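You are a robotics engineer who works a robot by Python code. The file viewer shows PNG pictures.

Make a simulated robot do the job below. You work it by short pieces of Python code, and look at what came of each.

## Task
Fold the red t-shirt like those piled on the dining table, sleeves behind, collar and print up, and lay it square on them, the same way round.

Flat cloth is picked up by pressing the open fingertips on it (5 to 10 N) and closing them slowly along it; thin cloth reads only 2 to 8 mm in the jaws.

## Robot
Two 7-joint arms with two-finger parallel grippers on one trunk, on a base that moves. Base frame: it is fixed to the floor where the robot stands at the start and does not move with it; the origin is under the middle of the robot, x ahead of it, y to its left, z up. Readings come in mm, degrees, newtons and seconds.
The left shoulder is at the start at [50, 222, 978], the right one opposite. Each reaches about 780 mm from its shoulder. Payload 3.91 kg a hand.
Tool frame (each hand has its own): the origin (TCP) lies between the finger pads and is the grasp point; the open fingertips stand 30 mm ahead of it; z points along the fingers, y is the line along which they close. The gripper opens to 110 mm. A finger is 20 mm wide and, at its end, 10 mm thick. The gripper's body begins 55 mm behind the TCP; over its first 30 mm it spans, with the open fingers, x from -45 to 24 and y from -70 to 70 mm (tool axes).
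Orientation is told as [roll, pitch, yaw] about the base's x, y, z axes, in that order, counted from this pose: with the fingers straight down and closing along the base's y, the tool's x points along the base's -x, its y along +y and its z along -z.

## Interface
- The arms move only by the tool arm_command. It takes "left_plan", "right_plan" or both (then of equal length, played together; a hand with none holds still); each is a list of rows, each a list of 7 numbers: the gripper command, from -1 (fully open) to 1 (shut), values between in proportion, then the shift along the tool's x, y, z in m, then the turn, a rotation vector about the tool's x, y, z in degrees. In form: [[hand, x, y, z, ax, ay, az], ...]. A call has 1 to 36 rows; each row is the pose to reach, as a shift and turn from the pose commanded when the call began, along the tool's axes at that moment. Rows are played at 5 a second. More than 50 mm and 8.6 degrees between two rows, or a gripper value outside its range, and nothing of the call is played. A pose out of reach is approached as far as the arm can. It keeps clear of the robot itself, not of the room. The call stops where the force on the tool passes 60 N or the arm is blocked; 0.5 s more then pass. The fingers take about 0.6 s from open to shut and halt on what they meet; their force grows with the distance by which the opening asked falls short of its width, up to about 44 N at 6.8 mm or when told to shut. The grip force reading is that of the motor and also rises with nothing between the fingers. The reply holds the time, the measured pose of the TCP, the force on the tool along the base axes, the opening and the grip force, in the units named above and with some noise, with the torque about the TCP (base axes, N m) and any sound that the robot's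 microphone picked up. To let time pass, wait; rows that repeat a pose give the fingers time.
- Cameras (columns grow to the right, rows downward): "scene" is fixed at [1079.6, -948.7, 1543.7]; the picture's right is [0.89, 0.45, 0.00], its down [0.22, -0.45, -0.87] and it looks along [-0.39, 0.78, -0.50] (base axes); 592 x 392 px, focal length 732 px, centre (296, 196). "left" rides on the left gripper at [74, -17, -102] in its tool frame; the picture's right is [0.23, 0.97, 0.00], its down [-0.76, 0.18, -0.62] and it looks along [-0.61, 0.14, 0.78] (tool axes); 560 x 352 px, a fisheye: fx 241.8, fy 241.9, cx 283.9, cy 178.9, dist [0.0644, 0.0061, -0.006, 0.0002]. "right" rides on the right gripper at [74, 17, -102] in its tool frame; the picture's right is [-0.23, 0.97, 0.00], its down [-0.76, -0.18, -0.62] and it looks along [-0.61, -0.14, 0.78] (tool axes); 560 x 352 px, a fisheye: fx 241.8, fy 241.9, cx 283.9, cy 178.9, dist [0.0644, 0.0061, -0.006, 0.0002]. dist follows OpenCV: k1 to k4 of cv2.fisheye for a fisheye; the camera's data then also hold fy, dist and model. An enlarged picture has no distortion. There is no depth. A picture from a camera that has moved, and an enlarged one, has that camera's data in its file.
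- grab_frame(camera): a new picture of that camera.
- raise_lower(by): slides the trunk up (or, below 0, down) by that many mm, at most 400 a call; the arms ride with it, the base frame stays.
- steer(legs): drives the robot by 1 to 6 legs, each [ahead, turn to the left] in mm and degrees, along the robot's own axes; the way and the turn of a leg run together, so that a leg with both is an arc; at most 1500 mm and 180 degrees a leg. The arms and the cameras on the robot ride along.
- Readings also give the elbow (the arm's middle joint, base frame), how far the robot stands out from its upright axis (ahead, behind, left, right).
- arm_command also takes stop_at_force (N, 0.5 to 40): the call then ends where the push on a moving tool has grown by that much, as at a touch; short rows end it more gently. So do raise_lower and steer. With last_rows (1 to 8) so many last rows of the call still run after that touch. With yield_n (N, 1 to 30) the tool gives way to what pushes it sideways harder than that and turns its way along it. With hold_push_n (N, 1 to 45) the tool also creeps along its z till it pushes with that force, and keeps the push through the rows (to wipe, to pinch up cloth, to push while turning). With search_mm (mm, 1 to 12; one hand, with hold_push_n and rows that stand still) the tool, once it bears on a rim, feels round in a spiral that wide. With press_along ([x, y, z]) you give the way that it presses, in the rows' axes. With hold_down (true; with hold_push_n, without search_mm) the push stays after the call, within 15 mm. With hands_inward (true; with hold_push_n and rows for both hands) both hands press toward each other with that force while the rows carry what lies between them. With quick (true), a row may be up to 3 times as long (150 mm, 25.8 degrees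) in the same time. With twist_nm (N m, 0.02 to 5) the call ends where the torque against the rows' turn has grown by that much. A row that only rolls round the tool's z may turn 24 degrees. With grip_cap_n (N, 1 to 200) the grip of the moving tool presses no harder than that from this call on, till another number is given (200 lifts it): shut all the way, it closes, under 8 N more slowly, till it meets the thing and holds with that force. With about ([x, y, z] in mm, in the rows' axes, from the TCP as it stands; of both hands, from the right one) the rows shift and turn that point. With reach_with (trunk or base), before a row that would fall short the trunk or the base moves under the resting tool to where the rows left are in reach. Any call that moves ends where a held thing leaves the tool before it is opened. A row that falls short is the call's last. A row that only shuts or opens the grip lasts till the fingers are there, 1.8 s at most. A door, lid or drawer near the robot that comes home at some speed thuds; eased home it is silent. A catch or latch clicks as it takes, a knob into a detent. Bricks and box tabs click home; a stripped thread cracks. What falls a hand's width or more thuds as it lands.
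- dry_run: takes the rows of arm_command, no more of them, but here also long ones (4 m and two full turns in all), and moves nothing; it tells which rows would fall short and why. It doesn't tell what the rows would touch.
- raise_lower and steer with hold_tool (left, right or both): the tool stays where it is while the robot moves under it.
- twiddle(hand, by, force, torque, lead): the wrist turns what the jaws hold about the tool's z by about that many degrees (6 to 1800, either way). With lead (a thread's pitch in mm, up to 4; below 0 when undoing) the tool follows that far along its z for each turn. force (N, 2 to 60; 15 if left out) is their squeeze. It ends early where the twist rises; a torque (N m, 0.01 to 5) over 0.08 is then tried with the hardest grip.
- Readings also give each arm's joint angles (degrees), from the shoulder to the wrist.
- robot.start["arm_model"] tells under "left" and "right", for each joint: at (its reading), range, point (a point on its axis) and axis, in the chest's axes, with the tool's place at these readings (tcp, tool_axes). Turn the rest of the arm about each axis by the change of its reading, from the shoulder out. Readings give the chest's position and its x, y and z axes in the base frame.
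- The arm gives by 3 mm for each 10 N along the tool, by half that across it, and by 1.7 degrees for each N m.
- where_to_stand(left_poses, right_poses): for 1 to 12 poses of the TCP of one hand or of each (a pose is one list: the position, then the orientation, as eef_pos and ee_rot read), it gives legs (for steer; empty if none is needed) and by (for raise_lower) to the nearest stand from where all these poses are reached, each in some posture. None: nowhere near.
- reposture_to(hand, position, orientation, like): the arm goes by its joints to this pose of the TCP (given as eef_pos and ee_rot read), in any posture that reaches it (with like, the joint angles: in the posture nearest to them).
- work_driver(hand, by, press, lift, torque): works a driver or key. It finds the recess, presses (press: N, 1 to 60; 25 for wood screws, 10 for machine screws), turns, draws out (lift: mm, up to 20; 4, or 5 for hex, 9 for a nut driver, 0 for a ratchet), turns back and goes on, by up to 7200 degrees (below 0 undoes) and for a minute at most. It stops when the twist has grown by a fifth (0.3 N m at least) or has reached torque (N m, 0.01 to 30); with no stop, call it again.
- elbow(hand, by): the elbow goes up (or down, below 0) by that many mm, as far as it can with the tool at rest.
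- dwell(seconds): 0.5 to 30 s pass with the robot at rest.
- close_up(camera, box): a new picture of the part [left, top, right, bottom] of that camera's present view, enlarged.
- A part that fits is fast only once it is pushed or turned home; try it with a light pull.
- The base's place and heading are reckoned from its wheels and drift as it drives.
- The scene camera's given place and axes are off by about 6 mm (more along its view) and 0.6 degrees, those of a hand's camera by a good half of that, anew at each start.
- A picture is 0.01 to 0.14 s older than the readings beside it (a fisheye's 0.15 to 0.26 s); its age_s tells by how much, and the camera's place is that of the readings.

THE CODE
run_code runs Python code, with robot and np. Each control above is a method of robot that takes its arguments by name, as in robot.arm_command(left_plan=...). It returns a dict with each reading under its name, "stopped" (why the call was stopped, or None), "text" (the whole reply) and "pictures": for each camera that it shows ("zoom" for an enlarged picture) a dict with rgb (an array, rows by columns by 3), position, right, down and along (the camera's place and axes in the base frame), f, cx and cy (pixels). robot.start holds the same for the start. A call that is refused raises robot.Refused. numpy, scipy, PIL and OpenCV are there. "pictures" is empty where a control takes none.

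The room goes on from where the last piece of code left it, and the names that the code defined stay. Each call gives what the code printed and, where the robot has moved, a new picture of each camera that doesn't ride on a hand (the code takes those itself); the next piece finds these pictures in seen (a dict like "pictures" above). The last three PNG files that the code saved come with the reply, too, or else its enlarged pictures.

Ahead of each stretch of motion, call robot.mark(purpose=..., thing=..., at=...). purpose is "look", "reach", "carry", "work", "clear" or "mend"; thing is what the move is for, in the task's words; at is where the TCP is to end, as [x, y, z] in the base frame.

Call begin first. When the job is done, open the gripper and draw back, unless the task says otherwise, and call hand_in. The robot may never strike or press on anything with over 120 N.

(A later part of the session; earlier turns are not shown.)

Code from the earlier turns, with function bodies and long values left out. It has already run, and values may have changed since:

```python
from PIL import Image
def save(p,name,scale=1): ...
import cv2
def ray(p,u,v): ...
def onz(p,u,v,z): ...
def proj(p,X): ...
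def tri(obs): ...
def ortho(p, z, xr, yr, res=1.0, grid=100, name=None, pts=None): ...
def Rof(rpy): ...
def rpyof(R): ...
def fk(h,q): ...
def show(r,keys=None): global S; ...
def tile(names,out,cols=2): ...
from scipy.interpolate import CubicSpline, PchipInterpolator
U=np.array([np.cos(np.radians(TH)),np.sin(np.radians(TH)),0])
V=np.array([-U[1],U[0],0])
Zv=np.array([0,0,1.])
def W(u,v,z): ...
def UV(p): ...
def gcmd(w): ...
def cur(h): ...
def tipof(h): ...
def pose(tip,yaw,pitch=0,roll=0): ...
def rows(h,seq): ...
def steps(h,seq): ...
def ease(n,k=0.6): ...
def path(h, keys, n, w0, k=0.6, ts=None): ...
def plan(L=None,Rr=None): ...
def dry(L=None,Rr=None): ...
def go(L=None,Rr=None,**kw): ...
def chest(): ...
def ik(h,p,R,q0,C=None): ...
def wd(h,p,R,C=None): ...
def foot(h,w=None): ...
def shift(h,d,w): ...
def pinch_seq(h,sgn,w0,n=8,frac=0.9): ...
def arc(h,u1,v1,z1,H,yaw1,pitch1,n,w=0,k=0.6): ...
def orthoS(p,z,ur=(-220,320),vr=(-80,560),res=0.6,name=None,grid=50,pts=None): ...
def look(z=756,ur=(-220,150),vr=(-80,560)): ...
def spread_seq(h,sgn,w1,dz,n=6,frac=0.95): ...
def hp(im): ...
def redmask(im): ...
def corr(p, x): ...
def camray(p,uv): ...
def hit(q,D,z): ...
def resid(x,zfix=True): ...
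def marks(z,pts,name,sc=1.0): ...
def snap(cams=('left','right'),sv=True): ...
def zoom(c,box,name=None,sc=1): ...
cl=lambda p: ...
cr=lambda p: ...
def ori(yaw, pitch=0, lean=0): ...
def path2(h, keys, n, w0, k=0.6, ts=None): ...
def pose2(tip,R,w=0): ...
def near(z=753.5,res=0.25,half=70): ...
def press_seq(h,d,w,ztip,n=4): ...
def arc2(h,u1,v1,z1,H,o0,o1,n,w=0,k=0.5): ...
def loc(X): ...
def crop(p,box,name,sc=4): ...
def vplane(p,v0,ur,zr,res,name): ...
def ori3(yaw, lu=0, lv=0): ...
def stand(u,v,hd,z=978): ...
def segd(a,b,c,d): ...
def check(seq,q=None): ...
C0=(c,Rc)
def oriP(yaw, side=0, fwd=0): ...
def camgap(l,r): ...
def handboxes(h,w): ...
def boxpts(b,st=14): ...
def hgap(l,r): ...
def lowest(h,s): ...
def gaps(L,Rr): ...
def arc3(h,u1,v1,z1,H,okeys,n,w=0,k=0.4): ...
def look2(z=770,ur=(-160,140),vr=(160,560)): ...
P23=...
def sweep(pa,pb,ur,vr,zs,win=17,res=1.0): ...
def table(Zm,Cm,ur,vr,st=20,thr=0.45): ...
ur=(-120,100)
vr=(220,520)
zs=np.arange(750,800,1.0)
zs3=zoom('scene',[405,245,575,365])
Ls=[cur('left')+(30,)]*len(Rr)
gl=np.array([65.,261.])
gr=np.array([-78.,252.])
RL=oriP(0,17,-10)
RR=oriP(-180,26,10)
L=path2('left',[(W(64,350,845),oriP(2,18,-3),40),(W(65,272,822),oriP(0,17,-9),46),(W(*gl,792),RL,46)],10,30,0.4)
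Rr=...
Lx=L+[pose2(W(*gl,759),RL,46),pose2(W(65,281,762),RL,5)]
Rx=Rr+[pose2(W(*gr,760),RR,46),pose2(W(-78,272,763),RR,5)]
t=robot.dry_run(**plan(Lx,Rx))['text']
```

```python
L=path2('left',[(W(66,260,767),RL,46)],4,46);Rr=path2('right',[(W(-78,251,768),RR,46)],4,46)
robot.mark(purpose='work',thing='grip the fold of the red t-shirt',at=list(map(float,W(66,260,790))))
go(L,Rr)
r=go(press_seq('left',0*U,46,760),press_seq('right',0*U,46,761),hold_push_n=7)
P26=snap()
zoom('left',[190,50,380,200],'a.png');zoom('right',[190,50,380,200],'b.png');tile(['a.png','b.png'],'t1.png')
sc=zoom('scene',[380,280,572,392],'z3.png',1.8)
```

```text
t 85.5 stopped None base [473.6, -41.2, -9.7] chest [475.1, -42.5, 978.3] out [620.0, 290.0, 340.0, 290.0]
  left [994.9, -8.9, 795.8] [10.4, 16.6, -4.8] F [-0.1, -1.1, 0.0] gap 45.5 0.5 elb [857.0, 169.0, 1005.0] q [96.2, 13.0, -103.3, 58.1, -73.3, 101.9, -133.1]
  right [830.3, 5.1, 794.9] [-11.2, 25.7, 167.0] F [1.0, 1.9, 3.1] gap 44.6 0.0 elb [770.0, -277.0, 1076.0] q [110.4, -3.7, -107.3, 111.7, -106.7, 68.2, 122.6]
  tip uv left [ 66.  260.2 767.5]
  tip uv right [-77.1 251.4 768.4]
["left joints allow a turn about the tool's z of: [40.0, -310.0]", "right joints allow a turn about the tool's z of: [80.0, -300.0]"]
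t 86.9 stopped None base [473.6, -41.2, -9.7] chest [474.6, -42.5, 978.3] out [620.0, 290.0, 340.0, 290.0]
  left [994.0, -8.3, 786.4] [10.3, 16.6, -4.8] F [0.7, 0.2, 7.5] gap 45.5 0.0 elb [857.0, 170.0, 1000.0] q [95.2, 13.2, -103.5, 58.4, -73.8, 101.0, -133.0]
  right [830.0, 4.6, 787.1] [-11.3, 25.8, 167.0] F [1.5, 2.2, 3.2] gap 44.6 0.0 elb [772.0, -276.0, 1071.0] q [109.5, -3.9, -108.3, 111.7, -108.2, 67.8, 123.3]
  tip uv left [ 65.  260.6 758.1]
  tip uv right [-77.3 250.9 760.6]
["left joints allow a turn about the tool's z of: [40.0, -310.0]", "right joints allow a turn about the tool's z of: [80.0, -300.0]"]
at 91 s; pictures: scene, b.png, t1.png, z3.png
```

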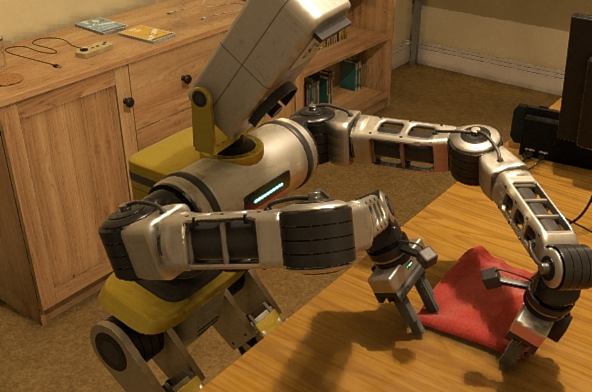

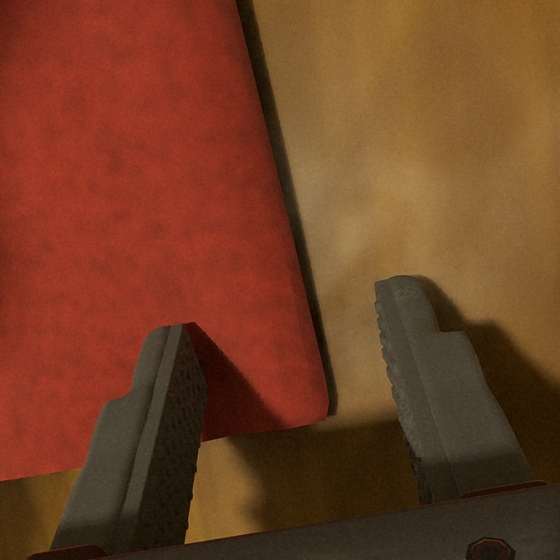

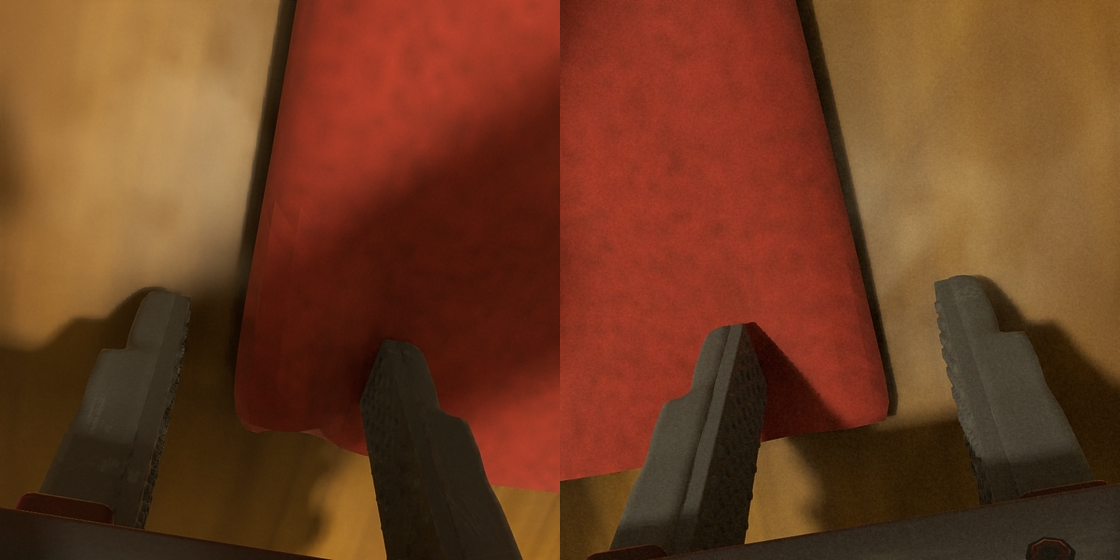

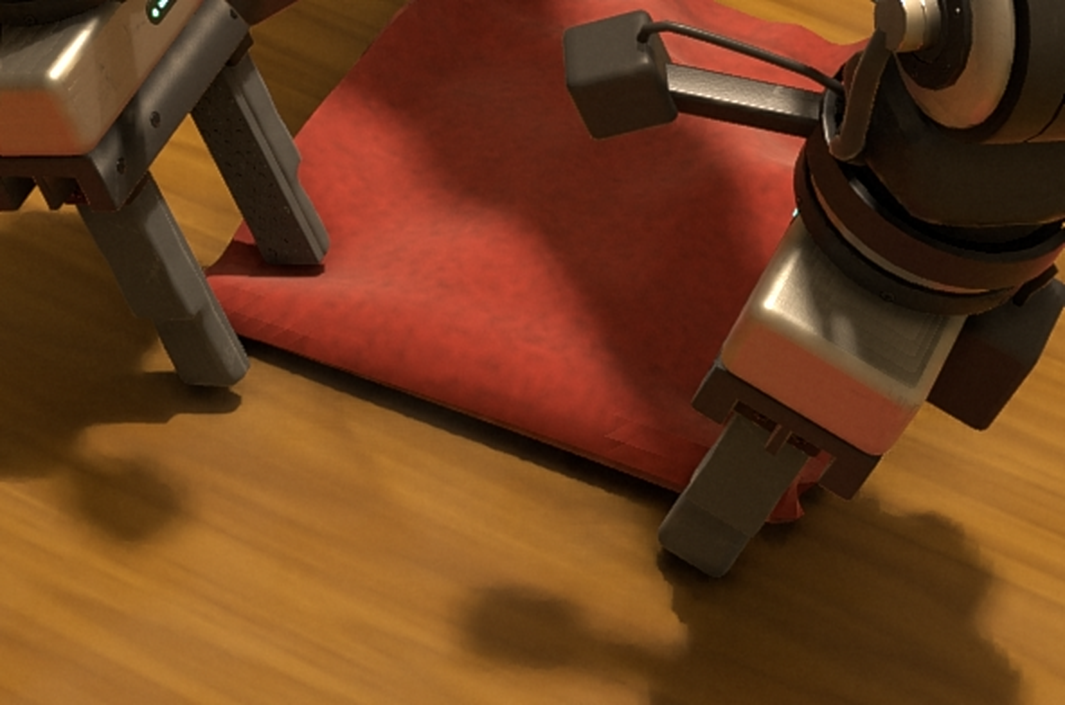

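```python
def close_seq(h):
    p,R=cur(h);return [(p+V*(46-max(w,7))/2,R,w) for w in(39,32,25,18,12,0,0)]
r=go(close_seq('left'),close_seq('right'),hold_push_n=7)
P27=snap()
zoom('left',[190,50,380,200],'a.png');zoom('right',[190,50,380,200],'b.png');tile(['a.png','b.png'],'t1.png')
sc=zoom('scene',[380,260,592,392],'z3.png',1.8)
```

```text
t 94.0 stopped None base [473.6, -41.2, -9.7] chest [474.3, -42.8, 978.3] out [620.0, 290.0, 350.0, 290.0]
  left [996.1, 8.7, 788.4] [10.6, 16.9, -4.9] F [-2.5, -1.9, 8.5] gap 6.9 22.1 elb [857.0, 183.0, 1002.0] q [95.6, 15.7, -103.7, 60.1, -74.1, 101.4, -134.2]
  right [833.7, 23.6, 787.5] [-11.1, 25.7, 166.8] F [0.9, -2.5, 8.3] gap 6.6 19.4 elb [773.0, -258.0, 1067.0] q [108.8, -7.4, -107.4, 107.3, -106.9, 68.6, 122.3]
  tip uv left [ 64.6 277.9 760.2]
  tip uv right [-76.2 270.1 761. ]
["left joints allow a turn about the tool's z of: [40.0, -320.0]", "right joints allow a turn about the tool's z of: [90.0, -300.0]"]
at 94 s; pictures: scene, b.png, t1.png, z3.png
```

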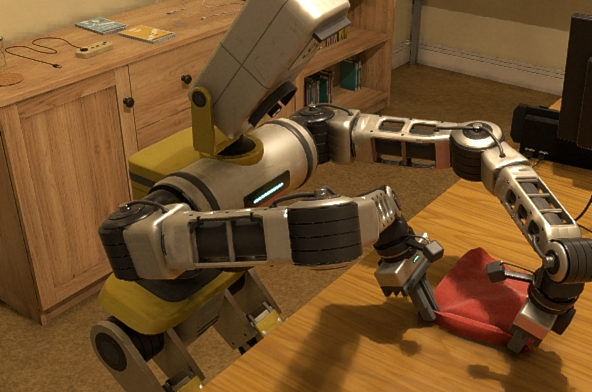

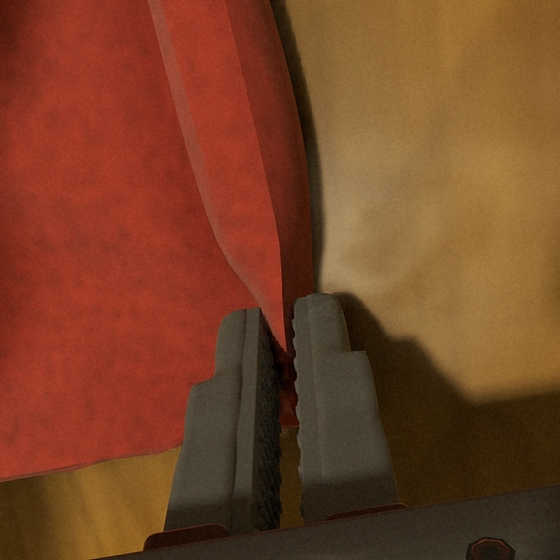

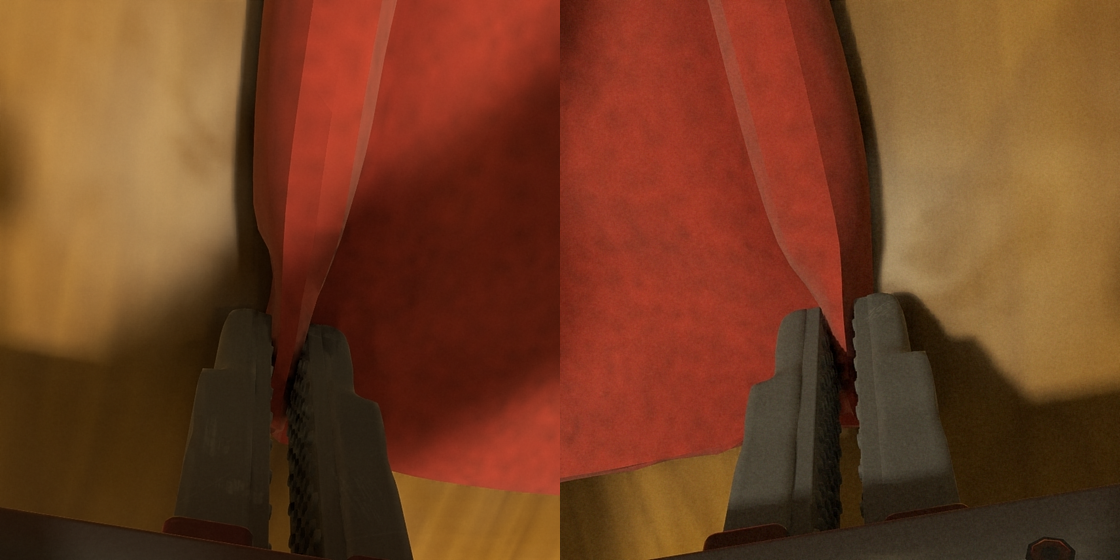

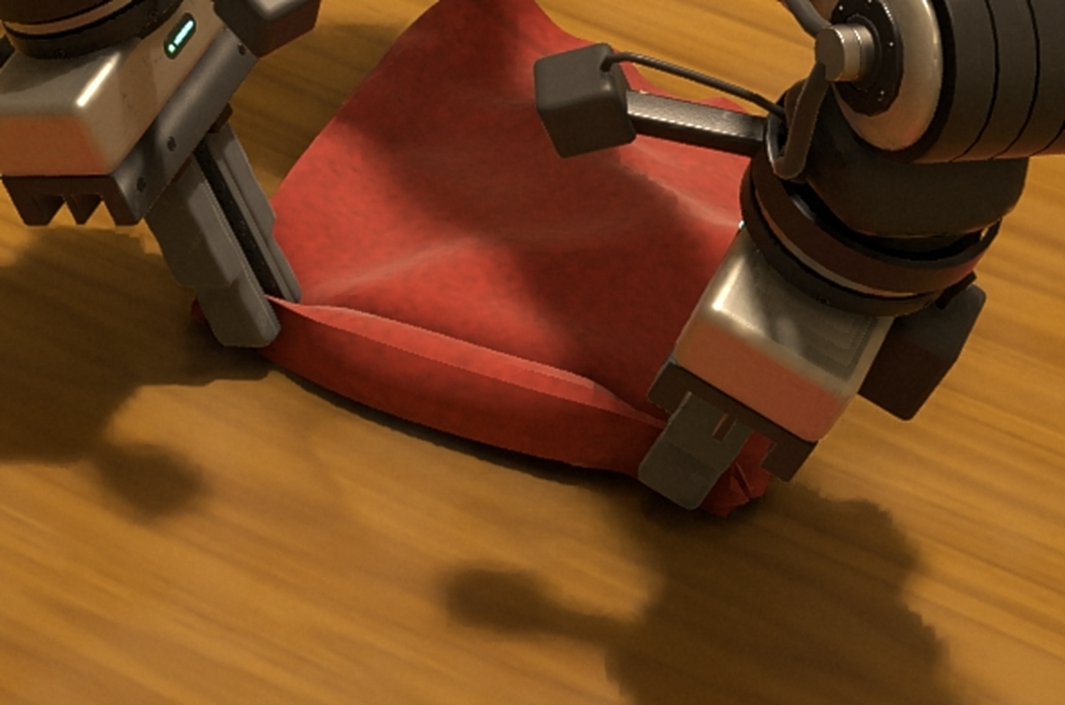

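```python
def pair(cu,cv,z,phi,dz,yaw,ls,lf,rs,rf,D=141.5,w=0):
    e=np.array([np.cos(np.radians(phi)),np.sin(np.radians(phi))])*D/2
    return pose2(W(cu+e[0],cv+e[1],z+dz/2),oriP(yaw,ls,lf),w),pose2(W(cu-e[0],cv-e[1],z-dz/2),oriP(yaw-180,rs,rf),w)
def pairpath(keys,n,k=0.6,ts=None):
    K=np.array(keys,float)
    if ts is None:
        d=np.linalg.norm(np.diff(K[:,:3],axis=0),axis=1)+2*np.abs(np.diff(K[:,5]))+1.5*np.abs(np.diff(K[:,7]))+1e-3;ts=np.r_[0,np.cumsum(d)]/d.sum()
    f=PchipInterpolator(ts,K);s=[pair(*f(min(t,1))) for t in ease(n,k)]
    return [a for a,b in s],[b for a,b in s]
k0=(-5.8,274,760.6,3.2,0,0,17,-10,26,10)
k1=(-5.8,292,850,2.5,-3,0,17,-8,26,8)
k2=(-5.8,288,945,1.5,-6,1,18,2,25,-2)
k3=(-12,245,1015,14,-8,14,20,18,24,-18)
k4=(-20,185,1028,38,-8,38,22,32,22,-34)
L,Rr=pairpath([k0,k1,k2,k3,k4],20)
t=robot.dry_run(**plan(L,Rr))['text'];print(t,steps('left',L),steps('right',Rr),gaps(L,Rr))
C1=stand(-436,151,-22)
def tipR(s): return (s[0]+30*s[1][:,2],s[1])
ks=[(60,-70,1028,58,-8,58,25,45,17,-50),(150,-200,1026,85,-8,85,28,56,13,-64),(195,-228,990,90,-8,90,28,58,12,-68),(80,-228,937,88.5,-5,90,28,52,12,-58),(-6,-228,837,87,-1,90,28,46,12,-48),(-35,-228,797,86.8,0,90,28,46,12,-46),(-100,-228,800,86.8,0,90,28,40,12,-40)]
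q=check([('lift',C0,*map(tipR,pair(*k))) for k in(k2,k4)])
check([('p',C1,*map(tipR,pair(*k))) for k in ks],q);print([hgap(*pair(*k)) for k in ks],[lowest('left',pair(*k)[0]) for k in ks],[lowest('right',pair(*k)[1]) for k in ks])
```

```text
right hand would fall short: row 19, 20 (row 19: the arm would meet the robot's body; short by 7.0 mm and 2.0 degrees; the last pose is in reach with the trunk moved by 50.0 mm; with reach_with the robot looks for a place from which the rows are in reach) (np.float64(25.4), np.float64(5.3)) (np.float64(26.3), np.float64(5.4)) [27, 27, 28, 28, 28, 28, 28, 28, 28, 28, 29, 30, 30, 30, 30, 29, 29, 29, 29, 28]
lift: | l err 0 d 545 q [114, 19, -102, 52, -57, 114, -141] el [-111, 441, 1091] | r err 0 d 459 q [125, -12, -87, 85, -80, 92, 94] el [-157, 3, 1144] | arms 146
lift: | l err 0 d 467 q [120, 41, -93, 82, -44, 80, -100] el [-166, 546, 1096] | r err 0 d 383 q [134, 9, -82, 106, -82, 106, 48] el [-181, -106, 1185] | arms 281
p: | l err 0 d 429 q [128, 37, -106, 94, -71, 47, -53] el [-59, 416, 1125] | r err 0 d 377 q [121, 38, -90, 108, -106, 75, -13] el [-338, -307, 1106] | arms 278
p: | l err 0 d 493 q [127, 7, -117, 73, -101, 43, -6] el [-75, 264, 1151] | r err 0 d 501 q [102, 41, -81, 71, -86, 44, -84] el [-325, -327, 1031] | arms 271
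p: | l err 0 d 529 q [120, -2, -121, 59, -105, 42, -4] el [-73, 214, 1116] | r err 0 d 550 q [93, 31, -73, 49, -75, 42, -112] el [-279, -300, 999] | arms 269
p: | l err 0 d 464 q [125, -2, -119, 83, -112, 51, 21] el [-87, 221, 1142] | r err 0 d 463 q [92, 55, -79, 84, -81, 45, -92] el [-385, -359, 989] | arms 269
p: | l err 0 d 425 q [120, -7, -120, 95, -121, 56, 41] el [-87, 190, 1115] | r err 0 d 406 q [86, 69, -84, 100, -84, 44, -89] el [-457, -372, 971] | arms 269
p: | l err 0 d 418 q [116, -11, -122, 97, -126, 60, 49] el [-91, 169, 1096] | r err 0 d 390 q [82, 73, -86, 105, -85, 40, -90] el [-481, -372, 965] | arms 269
p: | l err 0 d 403 q [118, -14, -115, 101, -120, 64, 52] el [-103, 160, 1103] | r err 0 d 356 q [84, 83, -86, 113, -83, 48, -90] el [-530, -367, 973] | arms 269
[23, 22, 20, 20, 20, 20, 20] [1014, 993, 954, 911, 822, 783, 795] [1021, 997, 955, 918, 833, 797, 810]
at 94 s; pictures: scene
```

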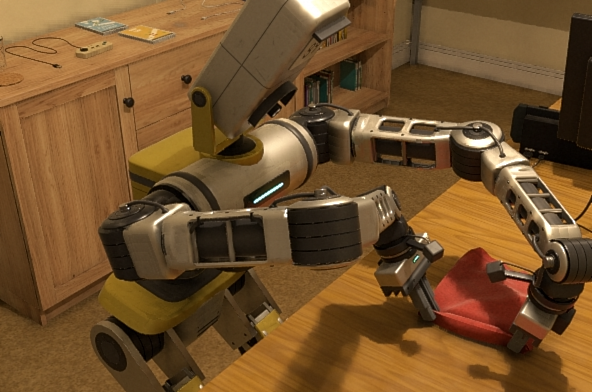

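```python
k2=(-5.8,286,945,1.5,-6,1,17,4,25,0)
k3=(2,242,1014,14,-8,14,19,18,23,-12)
k4=(35,175,1028,38,-8,38,23,31,19,-27)
L,Rr=pairpath([k0,k1,k2,k3,k4],19)
t=robot.dry_run(**plan(L,Rr))['text'];print(t,steps('left',L),steps('right',Rr),gaps(L,Rr))
if 'short' not in t and min(gaps(L,Rr))>15:
    robot.mark(purpose='carry',thing='folded red t-shirt to the pile',at=list(map(float,W(-35,-157,820))))
    go(L,Rr);P28=snap()
    tile(['left.png','right.png'],'t2.png',1)
    sc=zoom('scene',[400,60,592,360],'z3.png',1.8)
```

```text
every row is in reach (np.float64(26.8), np.float64(5.4)) (np.float64(27.7), np.float64(5.3)) [27, 27, 28, 28, 28, 28, 27, 26, 25, 25, 24, 24, 24, 23, 23, 23, 23, 23, 23]
t 98.5 stopped None base [473.6, -41.2, -9.7] chest [475.0, -42.6, 978.7] out [580.0, 290.0, 420.0, 320.0]
  left [1009.2, -27.4, 1044.0] [-33.3, 19.5, 17.9] F [-1.5, -1.6, 1.5] gap 6.6 20.1 elb [821.0, 261.0, 1090.0] q [114.8, 30.3, -90.8, 62.8, -45.5, 86.4, -107.6]
  right [870.4, -112.3, 1055.0] [28.1, 17.0, -140.7] F [-1.3, -0.4, 1.0] gap 5.9 17.2 elb [701.0, -349.0, 1172.0] q [130.8, 12.4, -87.3, 96.3, -81.4, 100.4, 38.2]
  tip uv left [  90.9  220.3 1020.4]
  tip uv right [ -19.   131.9 1029.7]
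["left joints allow a turn about the tool's z of: [70.0, -300.0]", "right joints allow a turn about the tool's z of: [150.0, -210.0]"]
at 101 s; pictures: scene, right.png, t2.png, z3.png
```

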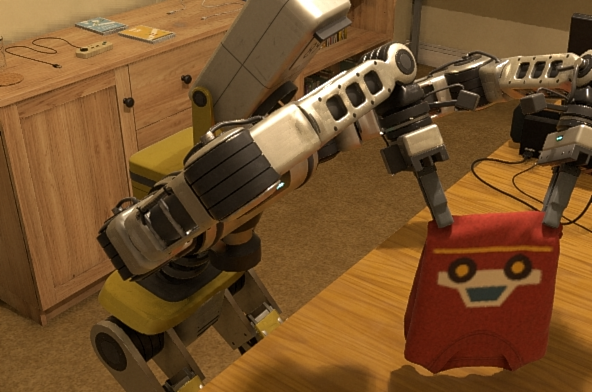

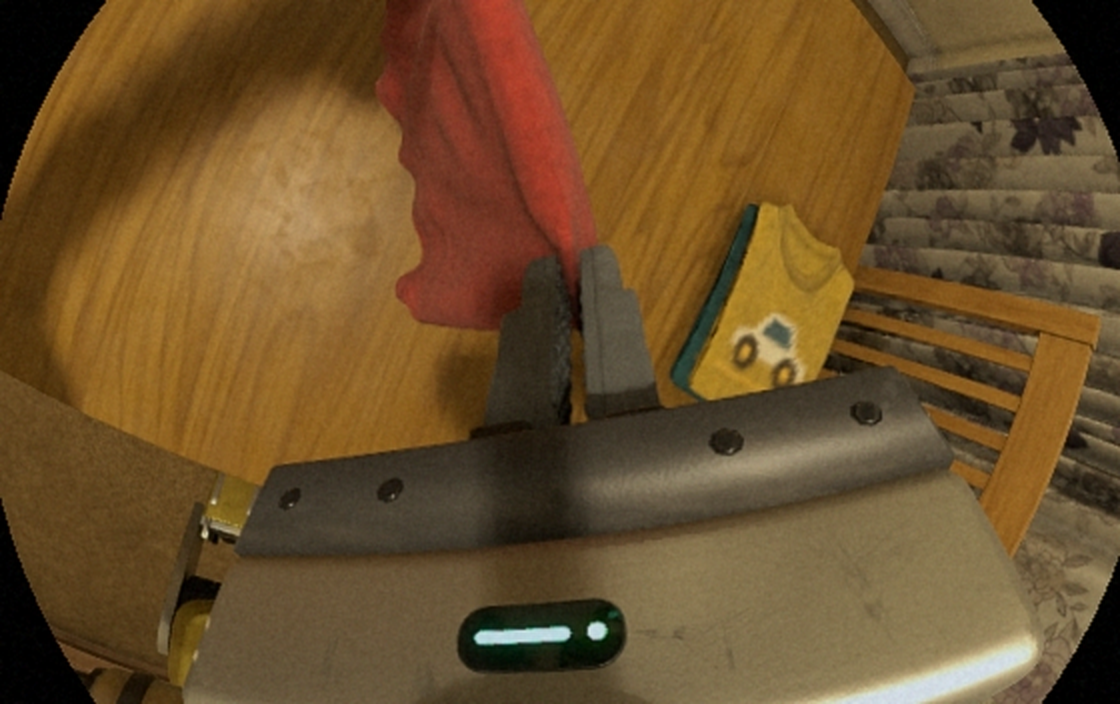

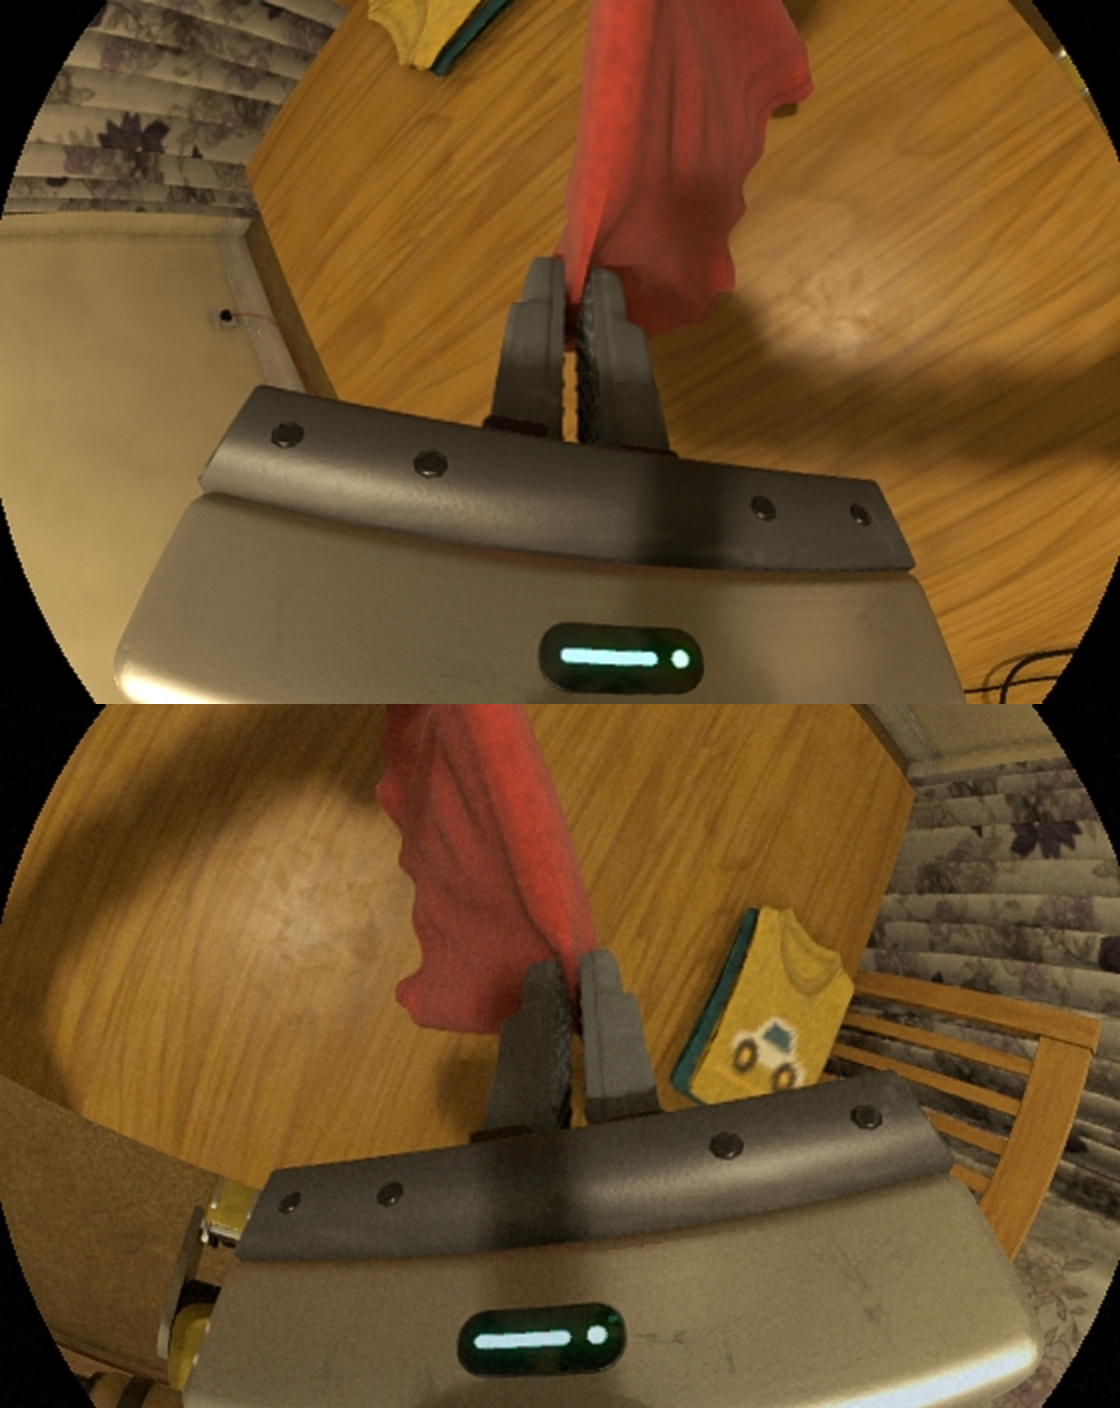

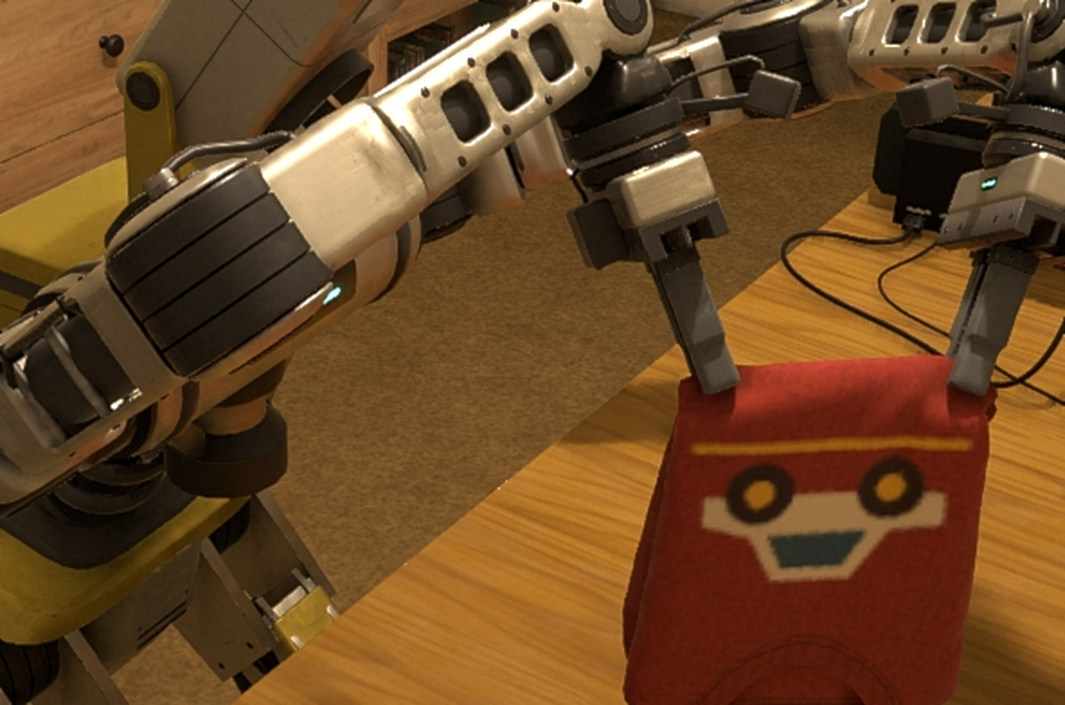

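```python
sc=zoom('scene',[380,190,592,392])
tl,tr=tipof('left'),tipof('right');e=tl-tr;e[2]=0;e/=np.linalg.norm(e);nrm=np.cross(e,Zv);mid=(tl+tr)/2
def hang(p,off,name):
    q=dict(p);M=np.array([Zv,-e,nrm]);o=np.r_[mid[:2],0]
    q['position']=M@(np.array(p['position'])-o)
    for k in('right','down','along'): q[k]=M@np.array(p[k])
    ortho(q,off,(760,1080),(-140,140),0.5,20,name)
print(nrm,UV(mid))
hang(sc,15,'a.png')
zr=zoom('right',[325,90,440,210])
orthoS(zr,782,(-100,220),(-370,-80),0.5,name='b.png',grid=20)
tile(['a.png','b.png'],'t1.png')
for nm,(a,b) in dict(topfar=(548,168),topnear=(512,262)).items():
    o,d=ray(P28['right'],a,b);print(nm,[np.round(UV(o+d*(z-o[2])/d[2])).tolist() for z in(1000,1030,1060,1090)])
r=robot.steer(legs=[[0,-20]]);show(r)
for h in('left','right'): print(h,np.round(UV(tipof(h)),1))
P29=snap(sv=False)
orthoS(P29['right'],782,(-100,220),(-370,-80),0.5,name='a.png',grid=20)
orthoS(P29['left'],782,(-100,220),(-370,-80),0.5,name='b.png',grid=20)
tile(['a.png','b.png'],'t2.png');Image.open('t1.png').save('t1.png')
```

```text
[ 0.51507851 -0.857143    0.        ] [  35.94805781  176.11819983 1025.02826778]
topfar [[326.0, -836.0, 1000.0], [264.0, -658.0, 1030.0], [202.0, -480.0, 1060.0], [140.0, -302.0, 1090.0]]
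topnear [[-34.0, -778.0, 1000.0], [-33.0, -610.0, 1030.0], [-33.0, -442.0, 1060.0], [-33.0, -274.0, 1090.0]]
t 103.1 stopped None base [474.1, -42.9, -29.3] chest [475.0, -42.6, 978.7] out [580.0, 290.0, 420.0, 320.0]
  left [982.0, -211.8, 1044.0] [-33.3, 19.5, -2.2] F [-2.9, 0.4, 0.9] gap 6.6 20.1 elb [904.0, 124.0, 1090.0] q [114.8, 30.4, -90.8, 62.8, -45.5, 86.5, -107.6]
  right [821.7, -244.3, 1054.8] [28.1, 16.5, -160.8] F [0.7, 0.6, 1.1] gap 5.0 43.6 elb [582.0, -408.0, 1172.0] q [130.8, 12.3, -87.3, 96.1, -81.2, 100.7, 37.8]
left [  82.7   35.2 1020.4]
right [ -51.9  -10.7 1029.4]
at 104 s; pictures: scene, b.png, t2.png, t1.png
```

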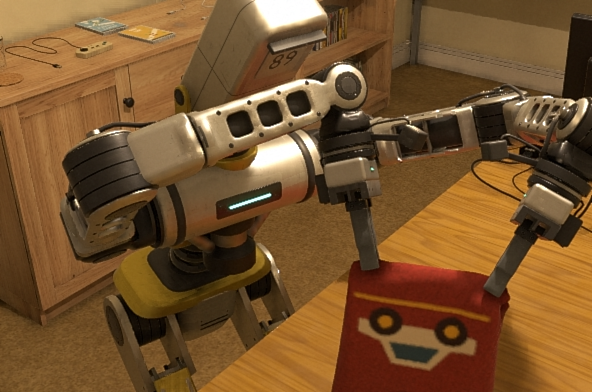

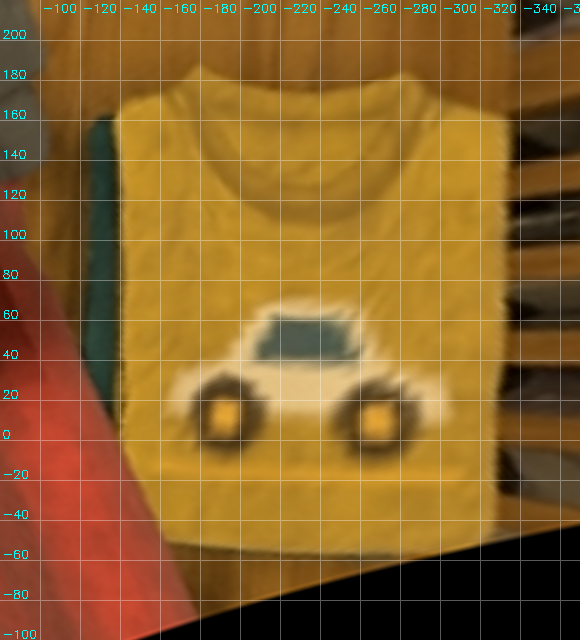

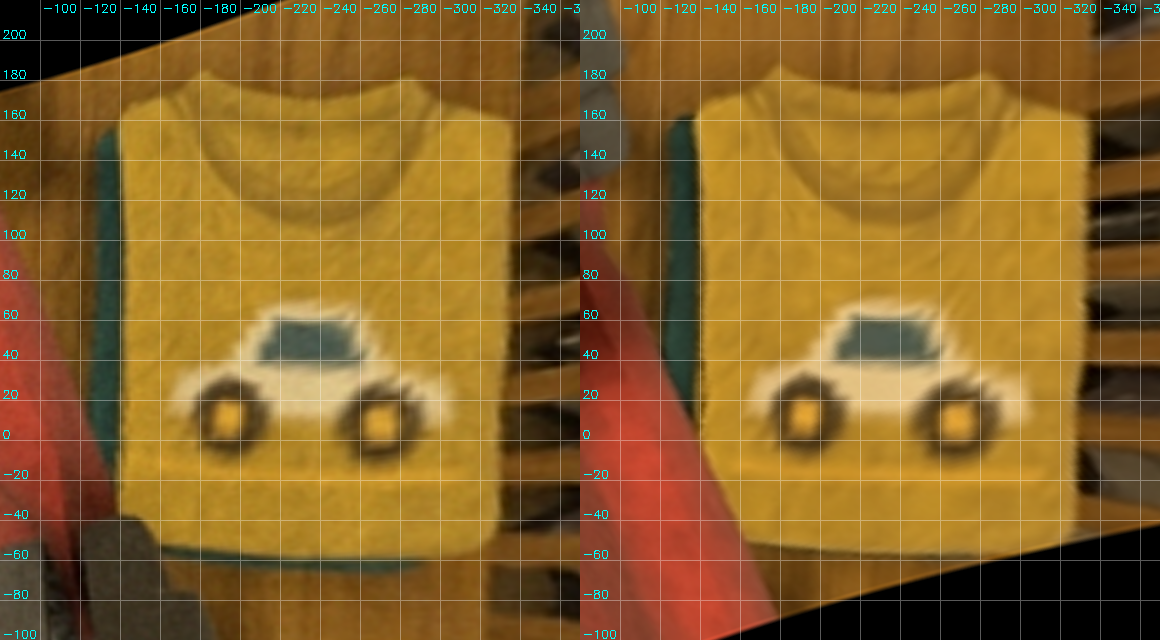

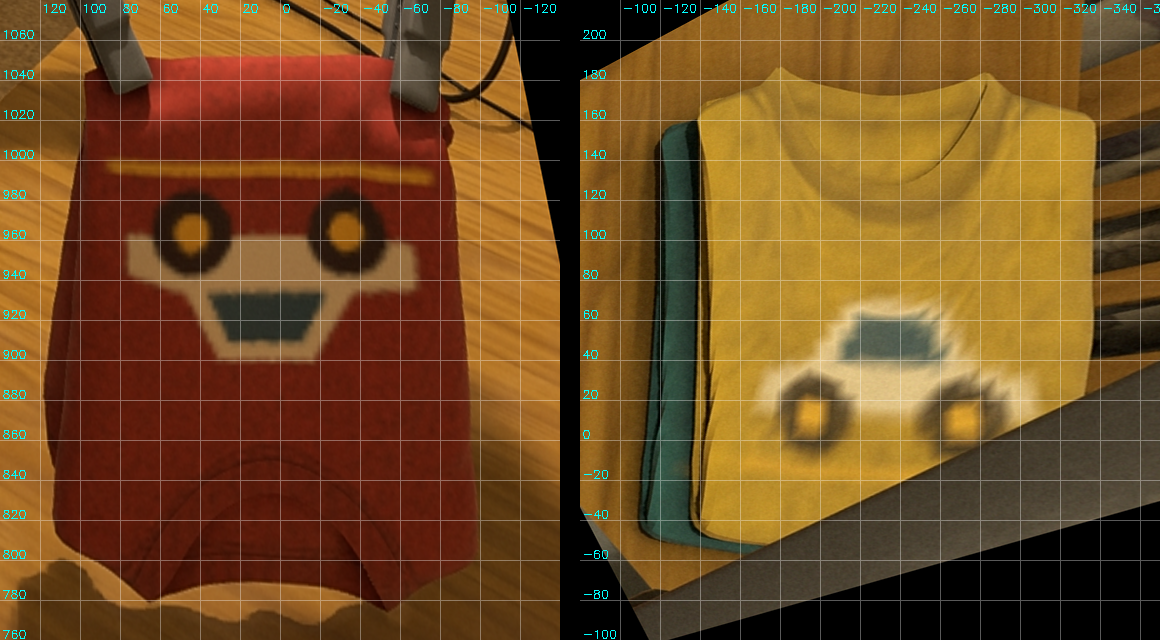

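```python
def hloc(X): d=X-mid;return np.round([d@e,d@nrm,X[2]])
for nm,a,b in [('hem near corner',(404,46),(199,146)),('hem mid bump',(372,104),(200,80)),('hem far bump',(366,143),(188,45))]:
    X,er=tri([(P28['left'],*a),(P28['right'],*b)]);print(nm,hloc(X),np.round(er[0],1))
for nm,(a,b) in dict(wheelL=(43,963),wheelR=(-33,965),tipL=(65,779),tipR=(-54,775)).items():
    X0=np.r_[mid[:2],0]-e*a+nrm*15+Zv*b;o=sc['position'];d=X0-o
    print(nm,[hloc(o+d*(((mid+nrm*off)-o)@nrm)/(d@nrm)).tolist() for off in(0,15,30,45)])
save(P29['left'],'left.png',2);save(P29['right'],'right.png',2);tile(['left.png','right.png'],'t2.png',1)
zoom('scene',[300,230,560,392],'z3.png',1.8);
```

```text
hem near corner [-84. -50. 807.] 0.0
hem mid bump [  8. -22. 806.] 0.1
hem far bump [ 64. -26. 801.] 0.2
wheelL [[-38.0, 0.0, 952.0], [-43.0, 15.0, 963.0], [-48.0, 30.0, 974.0], [-54.0, 45.0, 985.0]]
wheelR [[40.0, 0.0, 954.0], [33.0, 15.0, 965.0], [26.0, 30.0, 976.0], [19.0, 45.0, 987.0]]
tipL [[-60.0, 0.0, 765.0], [-65.0, 15.0, 779.0], [-70.0, 30.0, 793.0], [-75.0, 45.0, 808.0]]
tipR [[61.0, 0.0, 761.0], [54.0, 15.0, 775.0], [47.0, 30.0, 789.0], [39.0, 45.0, 804.0]]
at 104 s; pictures: right.png, t2.png, z3.png
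```

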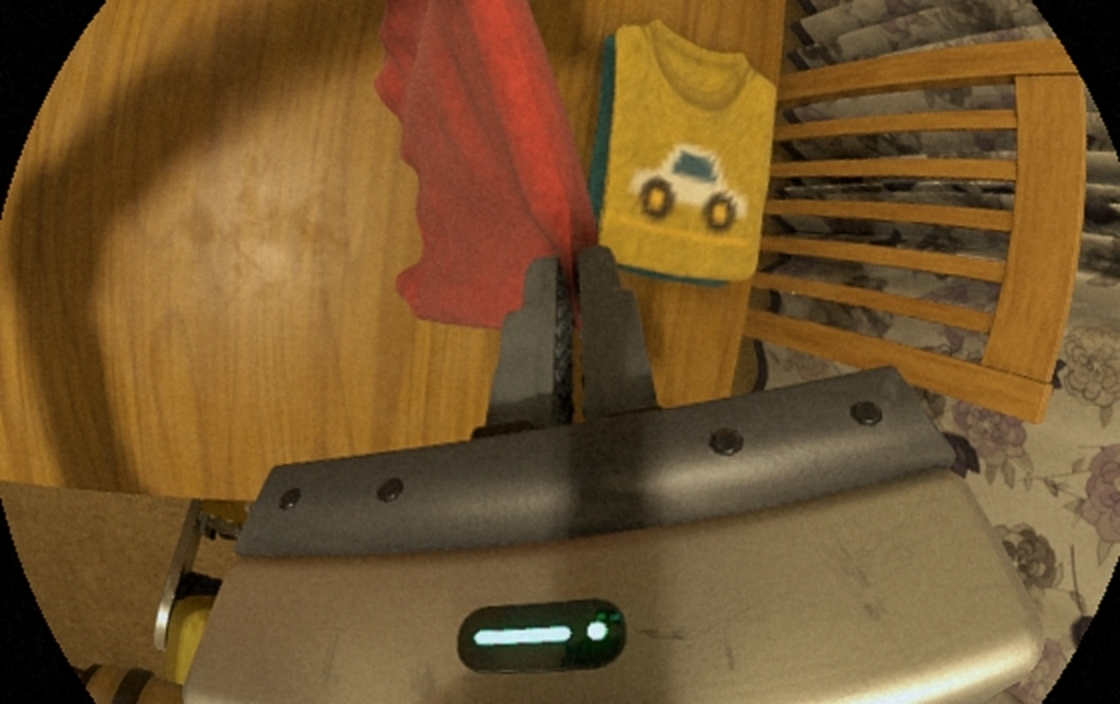

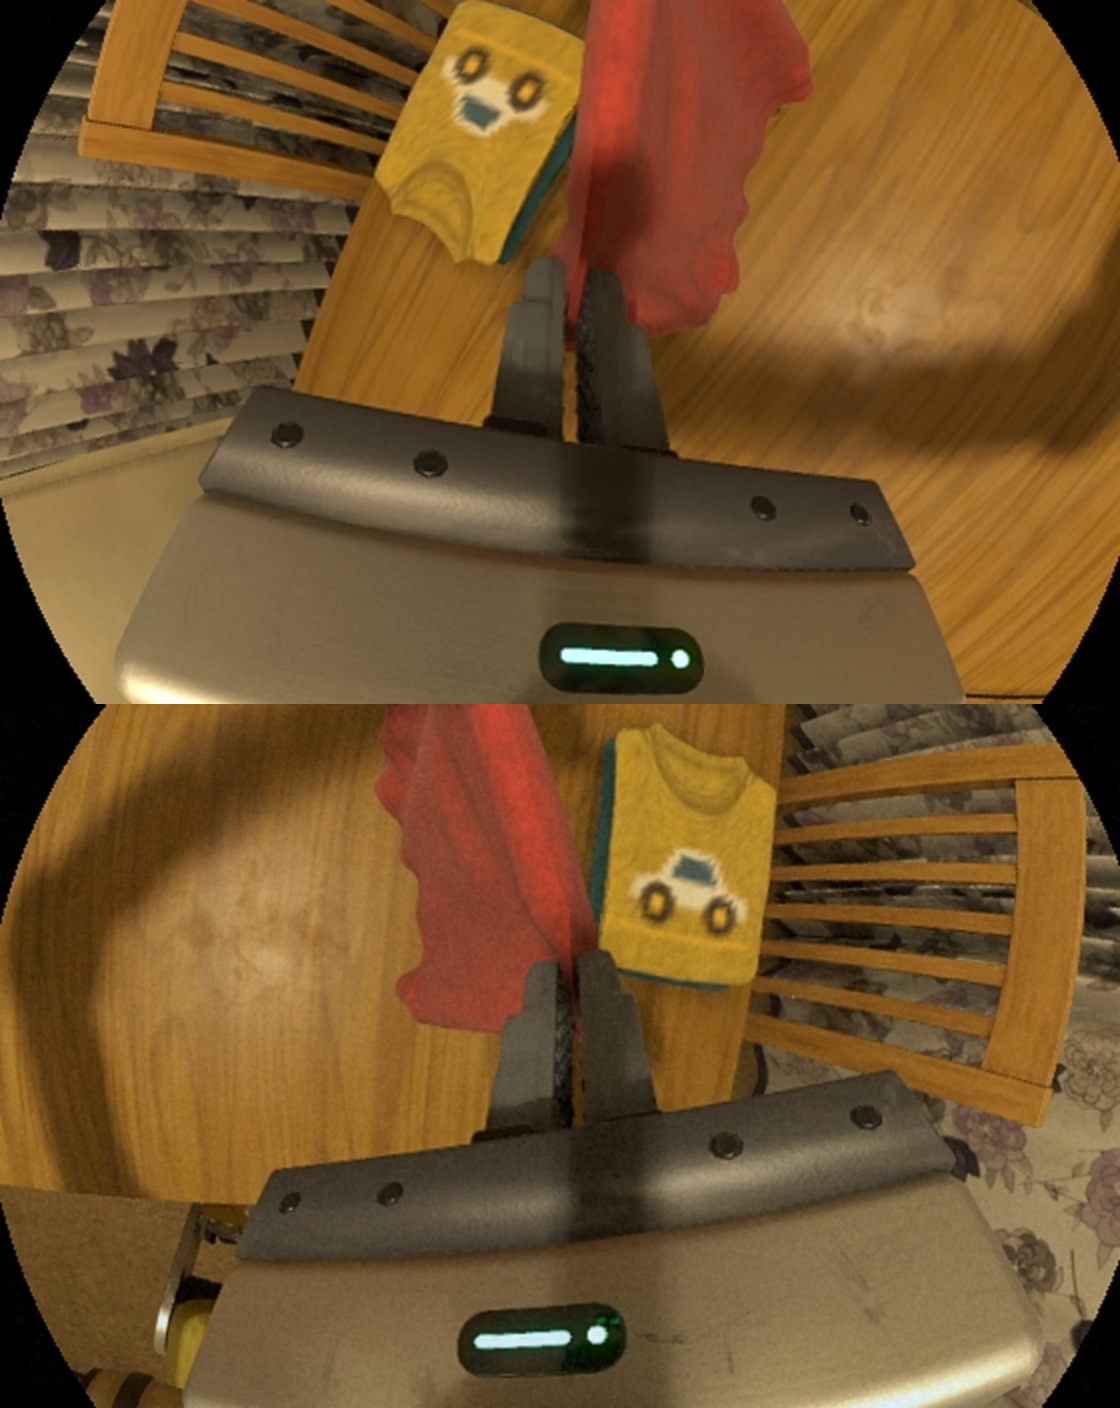

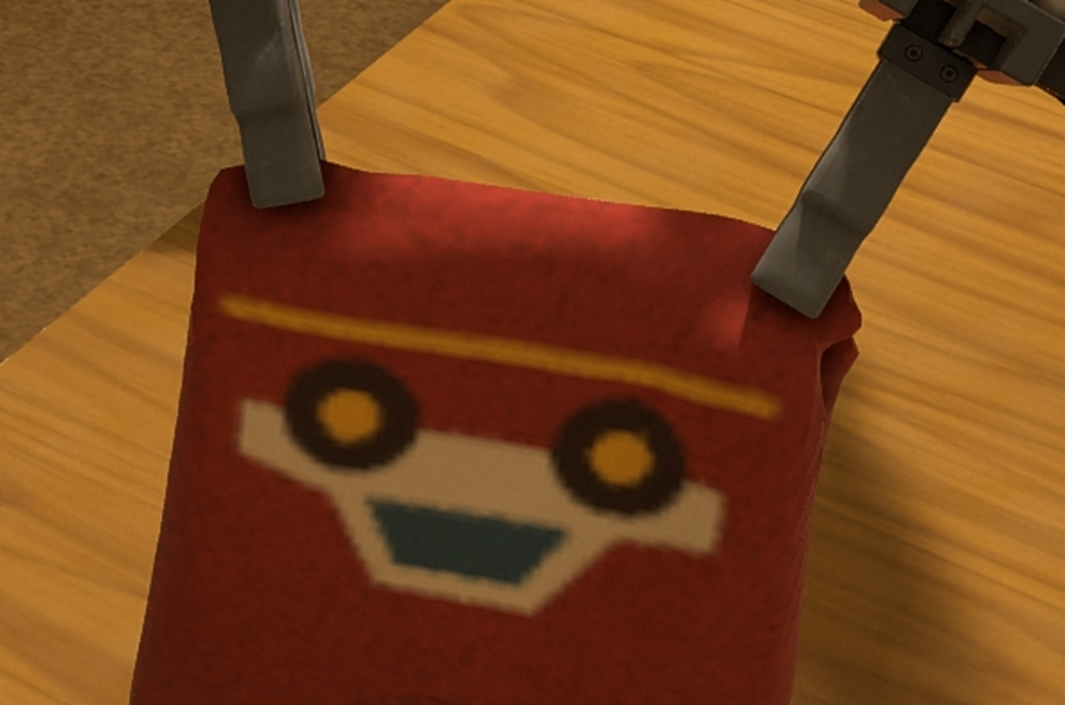

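```python
PV=-235.
ka=(15.4,12.3,1025,18.8,-8.5,18,23,31,19,-27)
kb=(95,-95,1036,50,-8,50,25,45,16,-48)
kc=(185,-205,1030,82,-8,82,28,59,12,-68)
kd=(208,PV,997,89.3,-7,89.3,28,62,11,-74)
L,Rr=pairpath([ka,kb,kc,kd],20,0.8)
ke=(158,PV,988,89,-6,89.3,28,58,12,-67);kf=(85,PV,945,88,-5,89.3,28,54,12,-60);kg=(32,PV,895,87.3,-3,89.3,28,50,12,-54);kh=(-8,PV,846,86.6,-2,89.3,28,48,12,-50);ki=(-25,PV,820,86.3,0,89.3,28,47,12,-48)
kj=(-47,PV,798,86.3,0,89.3,28,46,12,-46);kk=(-105,PV,802,86.3,0,89.3,28,42,12,-42)
X=[pair(*k) for k in(ke,kf,kg,kh,ki,kj,kk)]
Lx=L+[a for a,b in X];Rx=Rr+[b for a,b in X]
t=robot.dry_run(**plan(Lx,Rx))['text'];print(t,steps('left',L),steps('right',Rr),gaps(Lx,Rx))
print([int(wd('left',p,R)) for p,R,w in Lx],[int(wd('right',p,R)) for p,R,w in Rx])
print('right hand farthest v',[int(min(UV(x)[1] for x in np.vstack([boxpts(b,200) for b in handboxes('right',w)])@R.T+p)) for p,R,w in Rx[12:]])
for nm,a,b in [('top far corner',(41,76),(540,20.5))]:
    Xc,er=tri([(P29['left'],*a),(P29['right'],*b)]);print(nm,np.round(UV(Xc)),er[0])
    o,d=ray(P29['right'],521,209);print('top near',np.round(UV(o+d*(Xc[2]-o[2])/d[2])))
```

```text
every row is in reach (np.float64(17.2), np.float64(5.7)) (np.float64(30.7), np.float64(6.0)) [22, 22, 22, 22, 22, 21, 21, 21, 20, 20, 20, 21, 21, 21, 20, 20, 19, 19, 18, 18, 20, 20, 20, 20, 20, 20, 21]
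[520, 519, 518, 515, 512, 508, 504, 499, 495, 492, 491, 493, 497, 503, 511, 520, 526, 531, 535, 538, 512, 471, 446, 430, 425, 421, 408] [419, 418, 416, 414, 412, 411, 410, 411, 414, 421, 432, 447, 465, 483, 501, 516, 528, 537, 544, 548, 518, 464, 428, 402, 393, 382, 351]
right hand farthest v [-286, -305, -327, -349, -367, -381, -390, -396, -401, -401, -401, -401, -401, -401, -402]
top far corner [ 227. -495. 1053.] 2.329449730984776
top near [-138. -500. 1053.]
at 104 s; pictures: scene
```

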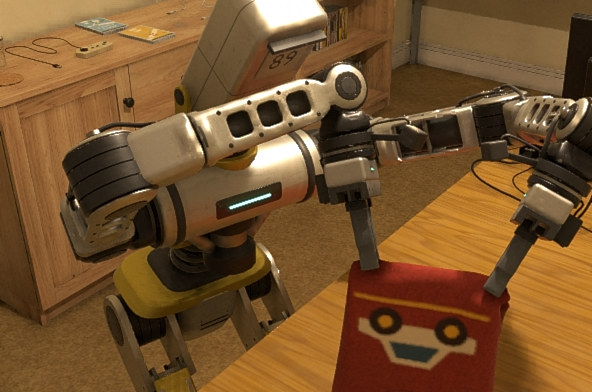

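```python
robot.mark(purpose='carry',thing='folded red t-shirt to the pile',at=list(map(float,W(-47,-165,820))))
go(L,Rr);P30=snap()
tile(['left.png','right.png'],'t2.png',1)
orthoS(P30['right'],782,(-100,260),(-380,-90),0.5,name='a.png',grid=20)
orthoS(P30['left'],782,(-100,260),(-380,-90),0.5,name='b.png',grid=20)
tile(['a.png','b.png'],'t1.png');Image.open('t2.png').save('t2.png')
```

```text
t 109.4 stopped None base [474.1, -42.9, -29.3] chest [475.1, -42.6, 978.5] out [770.0, 290.0, 290.0, 430.0]
  left [1049.2, -425.2, 1005.7] [-65.2, 12.7, 56.2] F [0.3, -2.0, -0.3] gap 6.3 19.3 elb [835.0, -39.0, 1114.0] q [119.6, -5.0, -124.6, 55.3, -106.4, 38.3, -3.1]
  right [1021.0, -583.7, 1009.2] [74.3, 3.0, -87.9] F [0.5, 1.1, 0.4] gap 5.0 43.7 elb [569.0, -512.0, 993.0] q [92.0, 31.8, -73.7, 49.5, -72.1, 33.7, -115.1]
  tip uv left [ 208.2 -164.3  993.4]
  tip uv right [ 206.9 -305.4 1001.1]
["left joints allow a turn about the tool's z of: [170.0, -210.0]", "right joints allow a turn about the tool's z of: [340.0, -50.0]"]
at 110 s; pictures: scene, b.png, t1.png, t2.png
```

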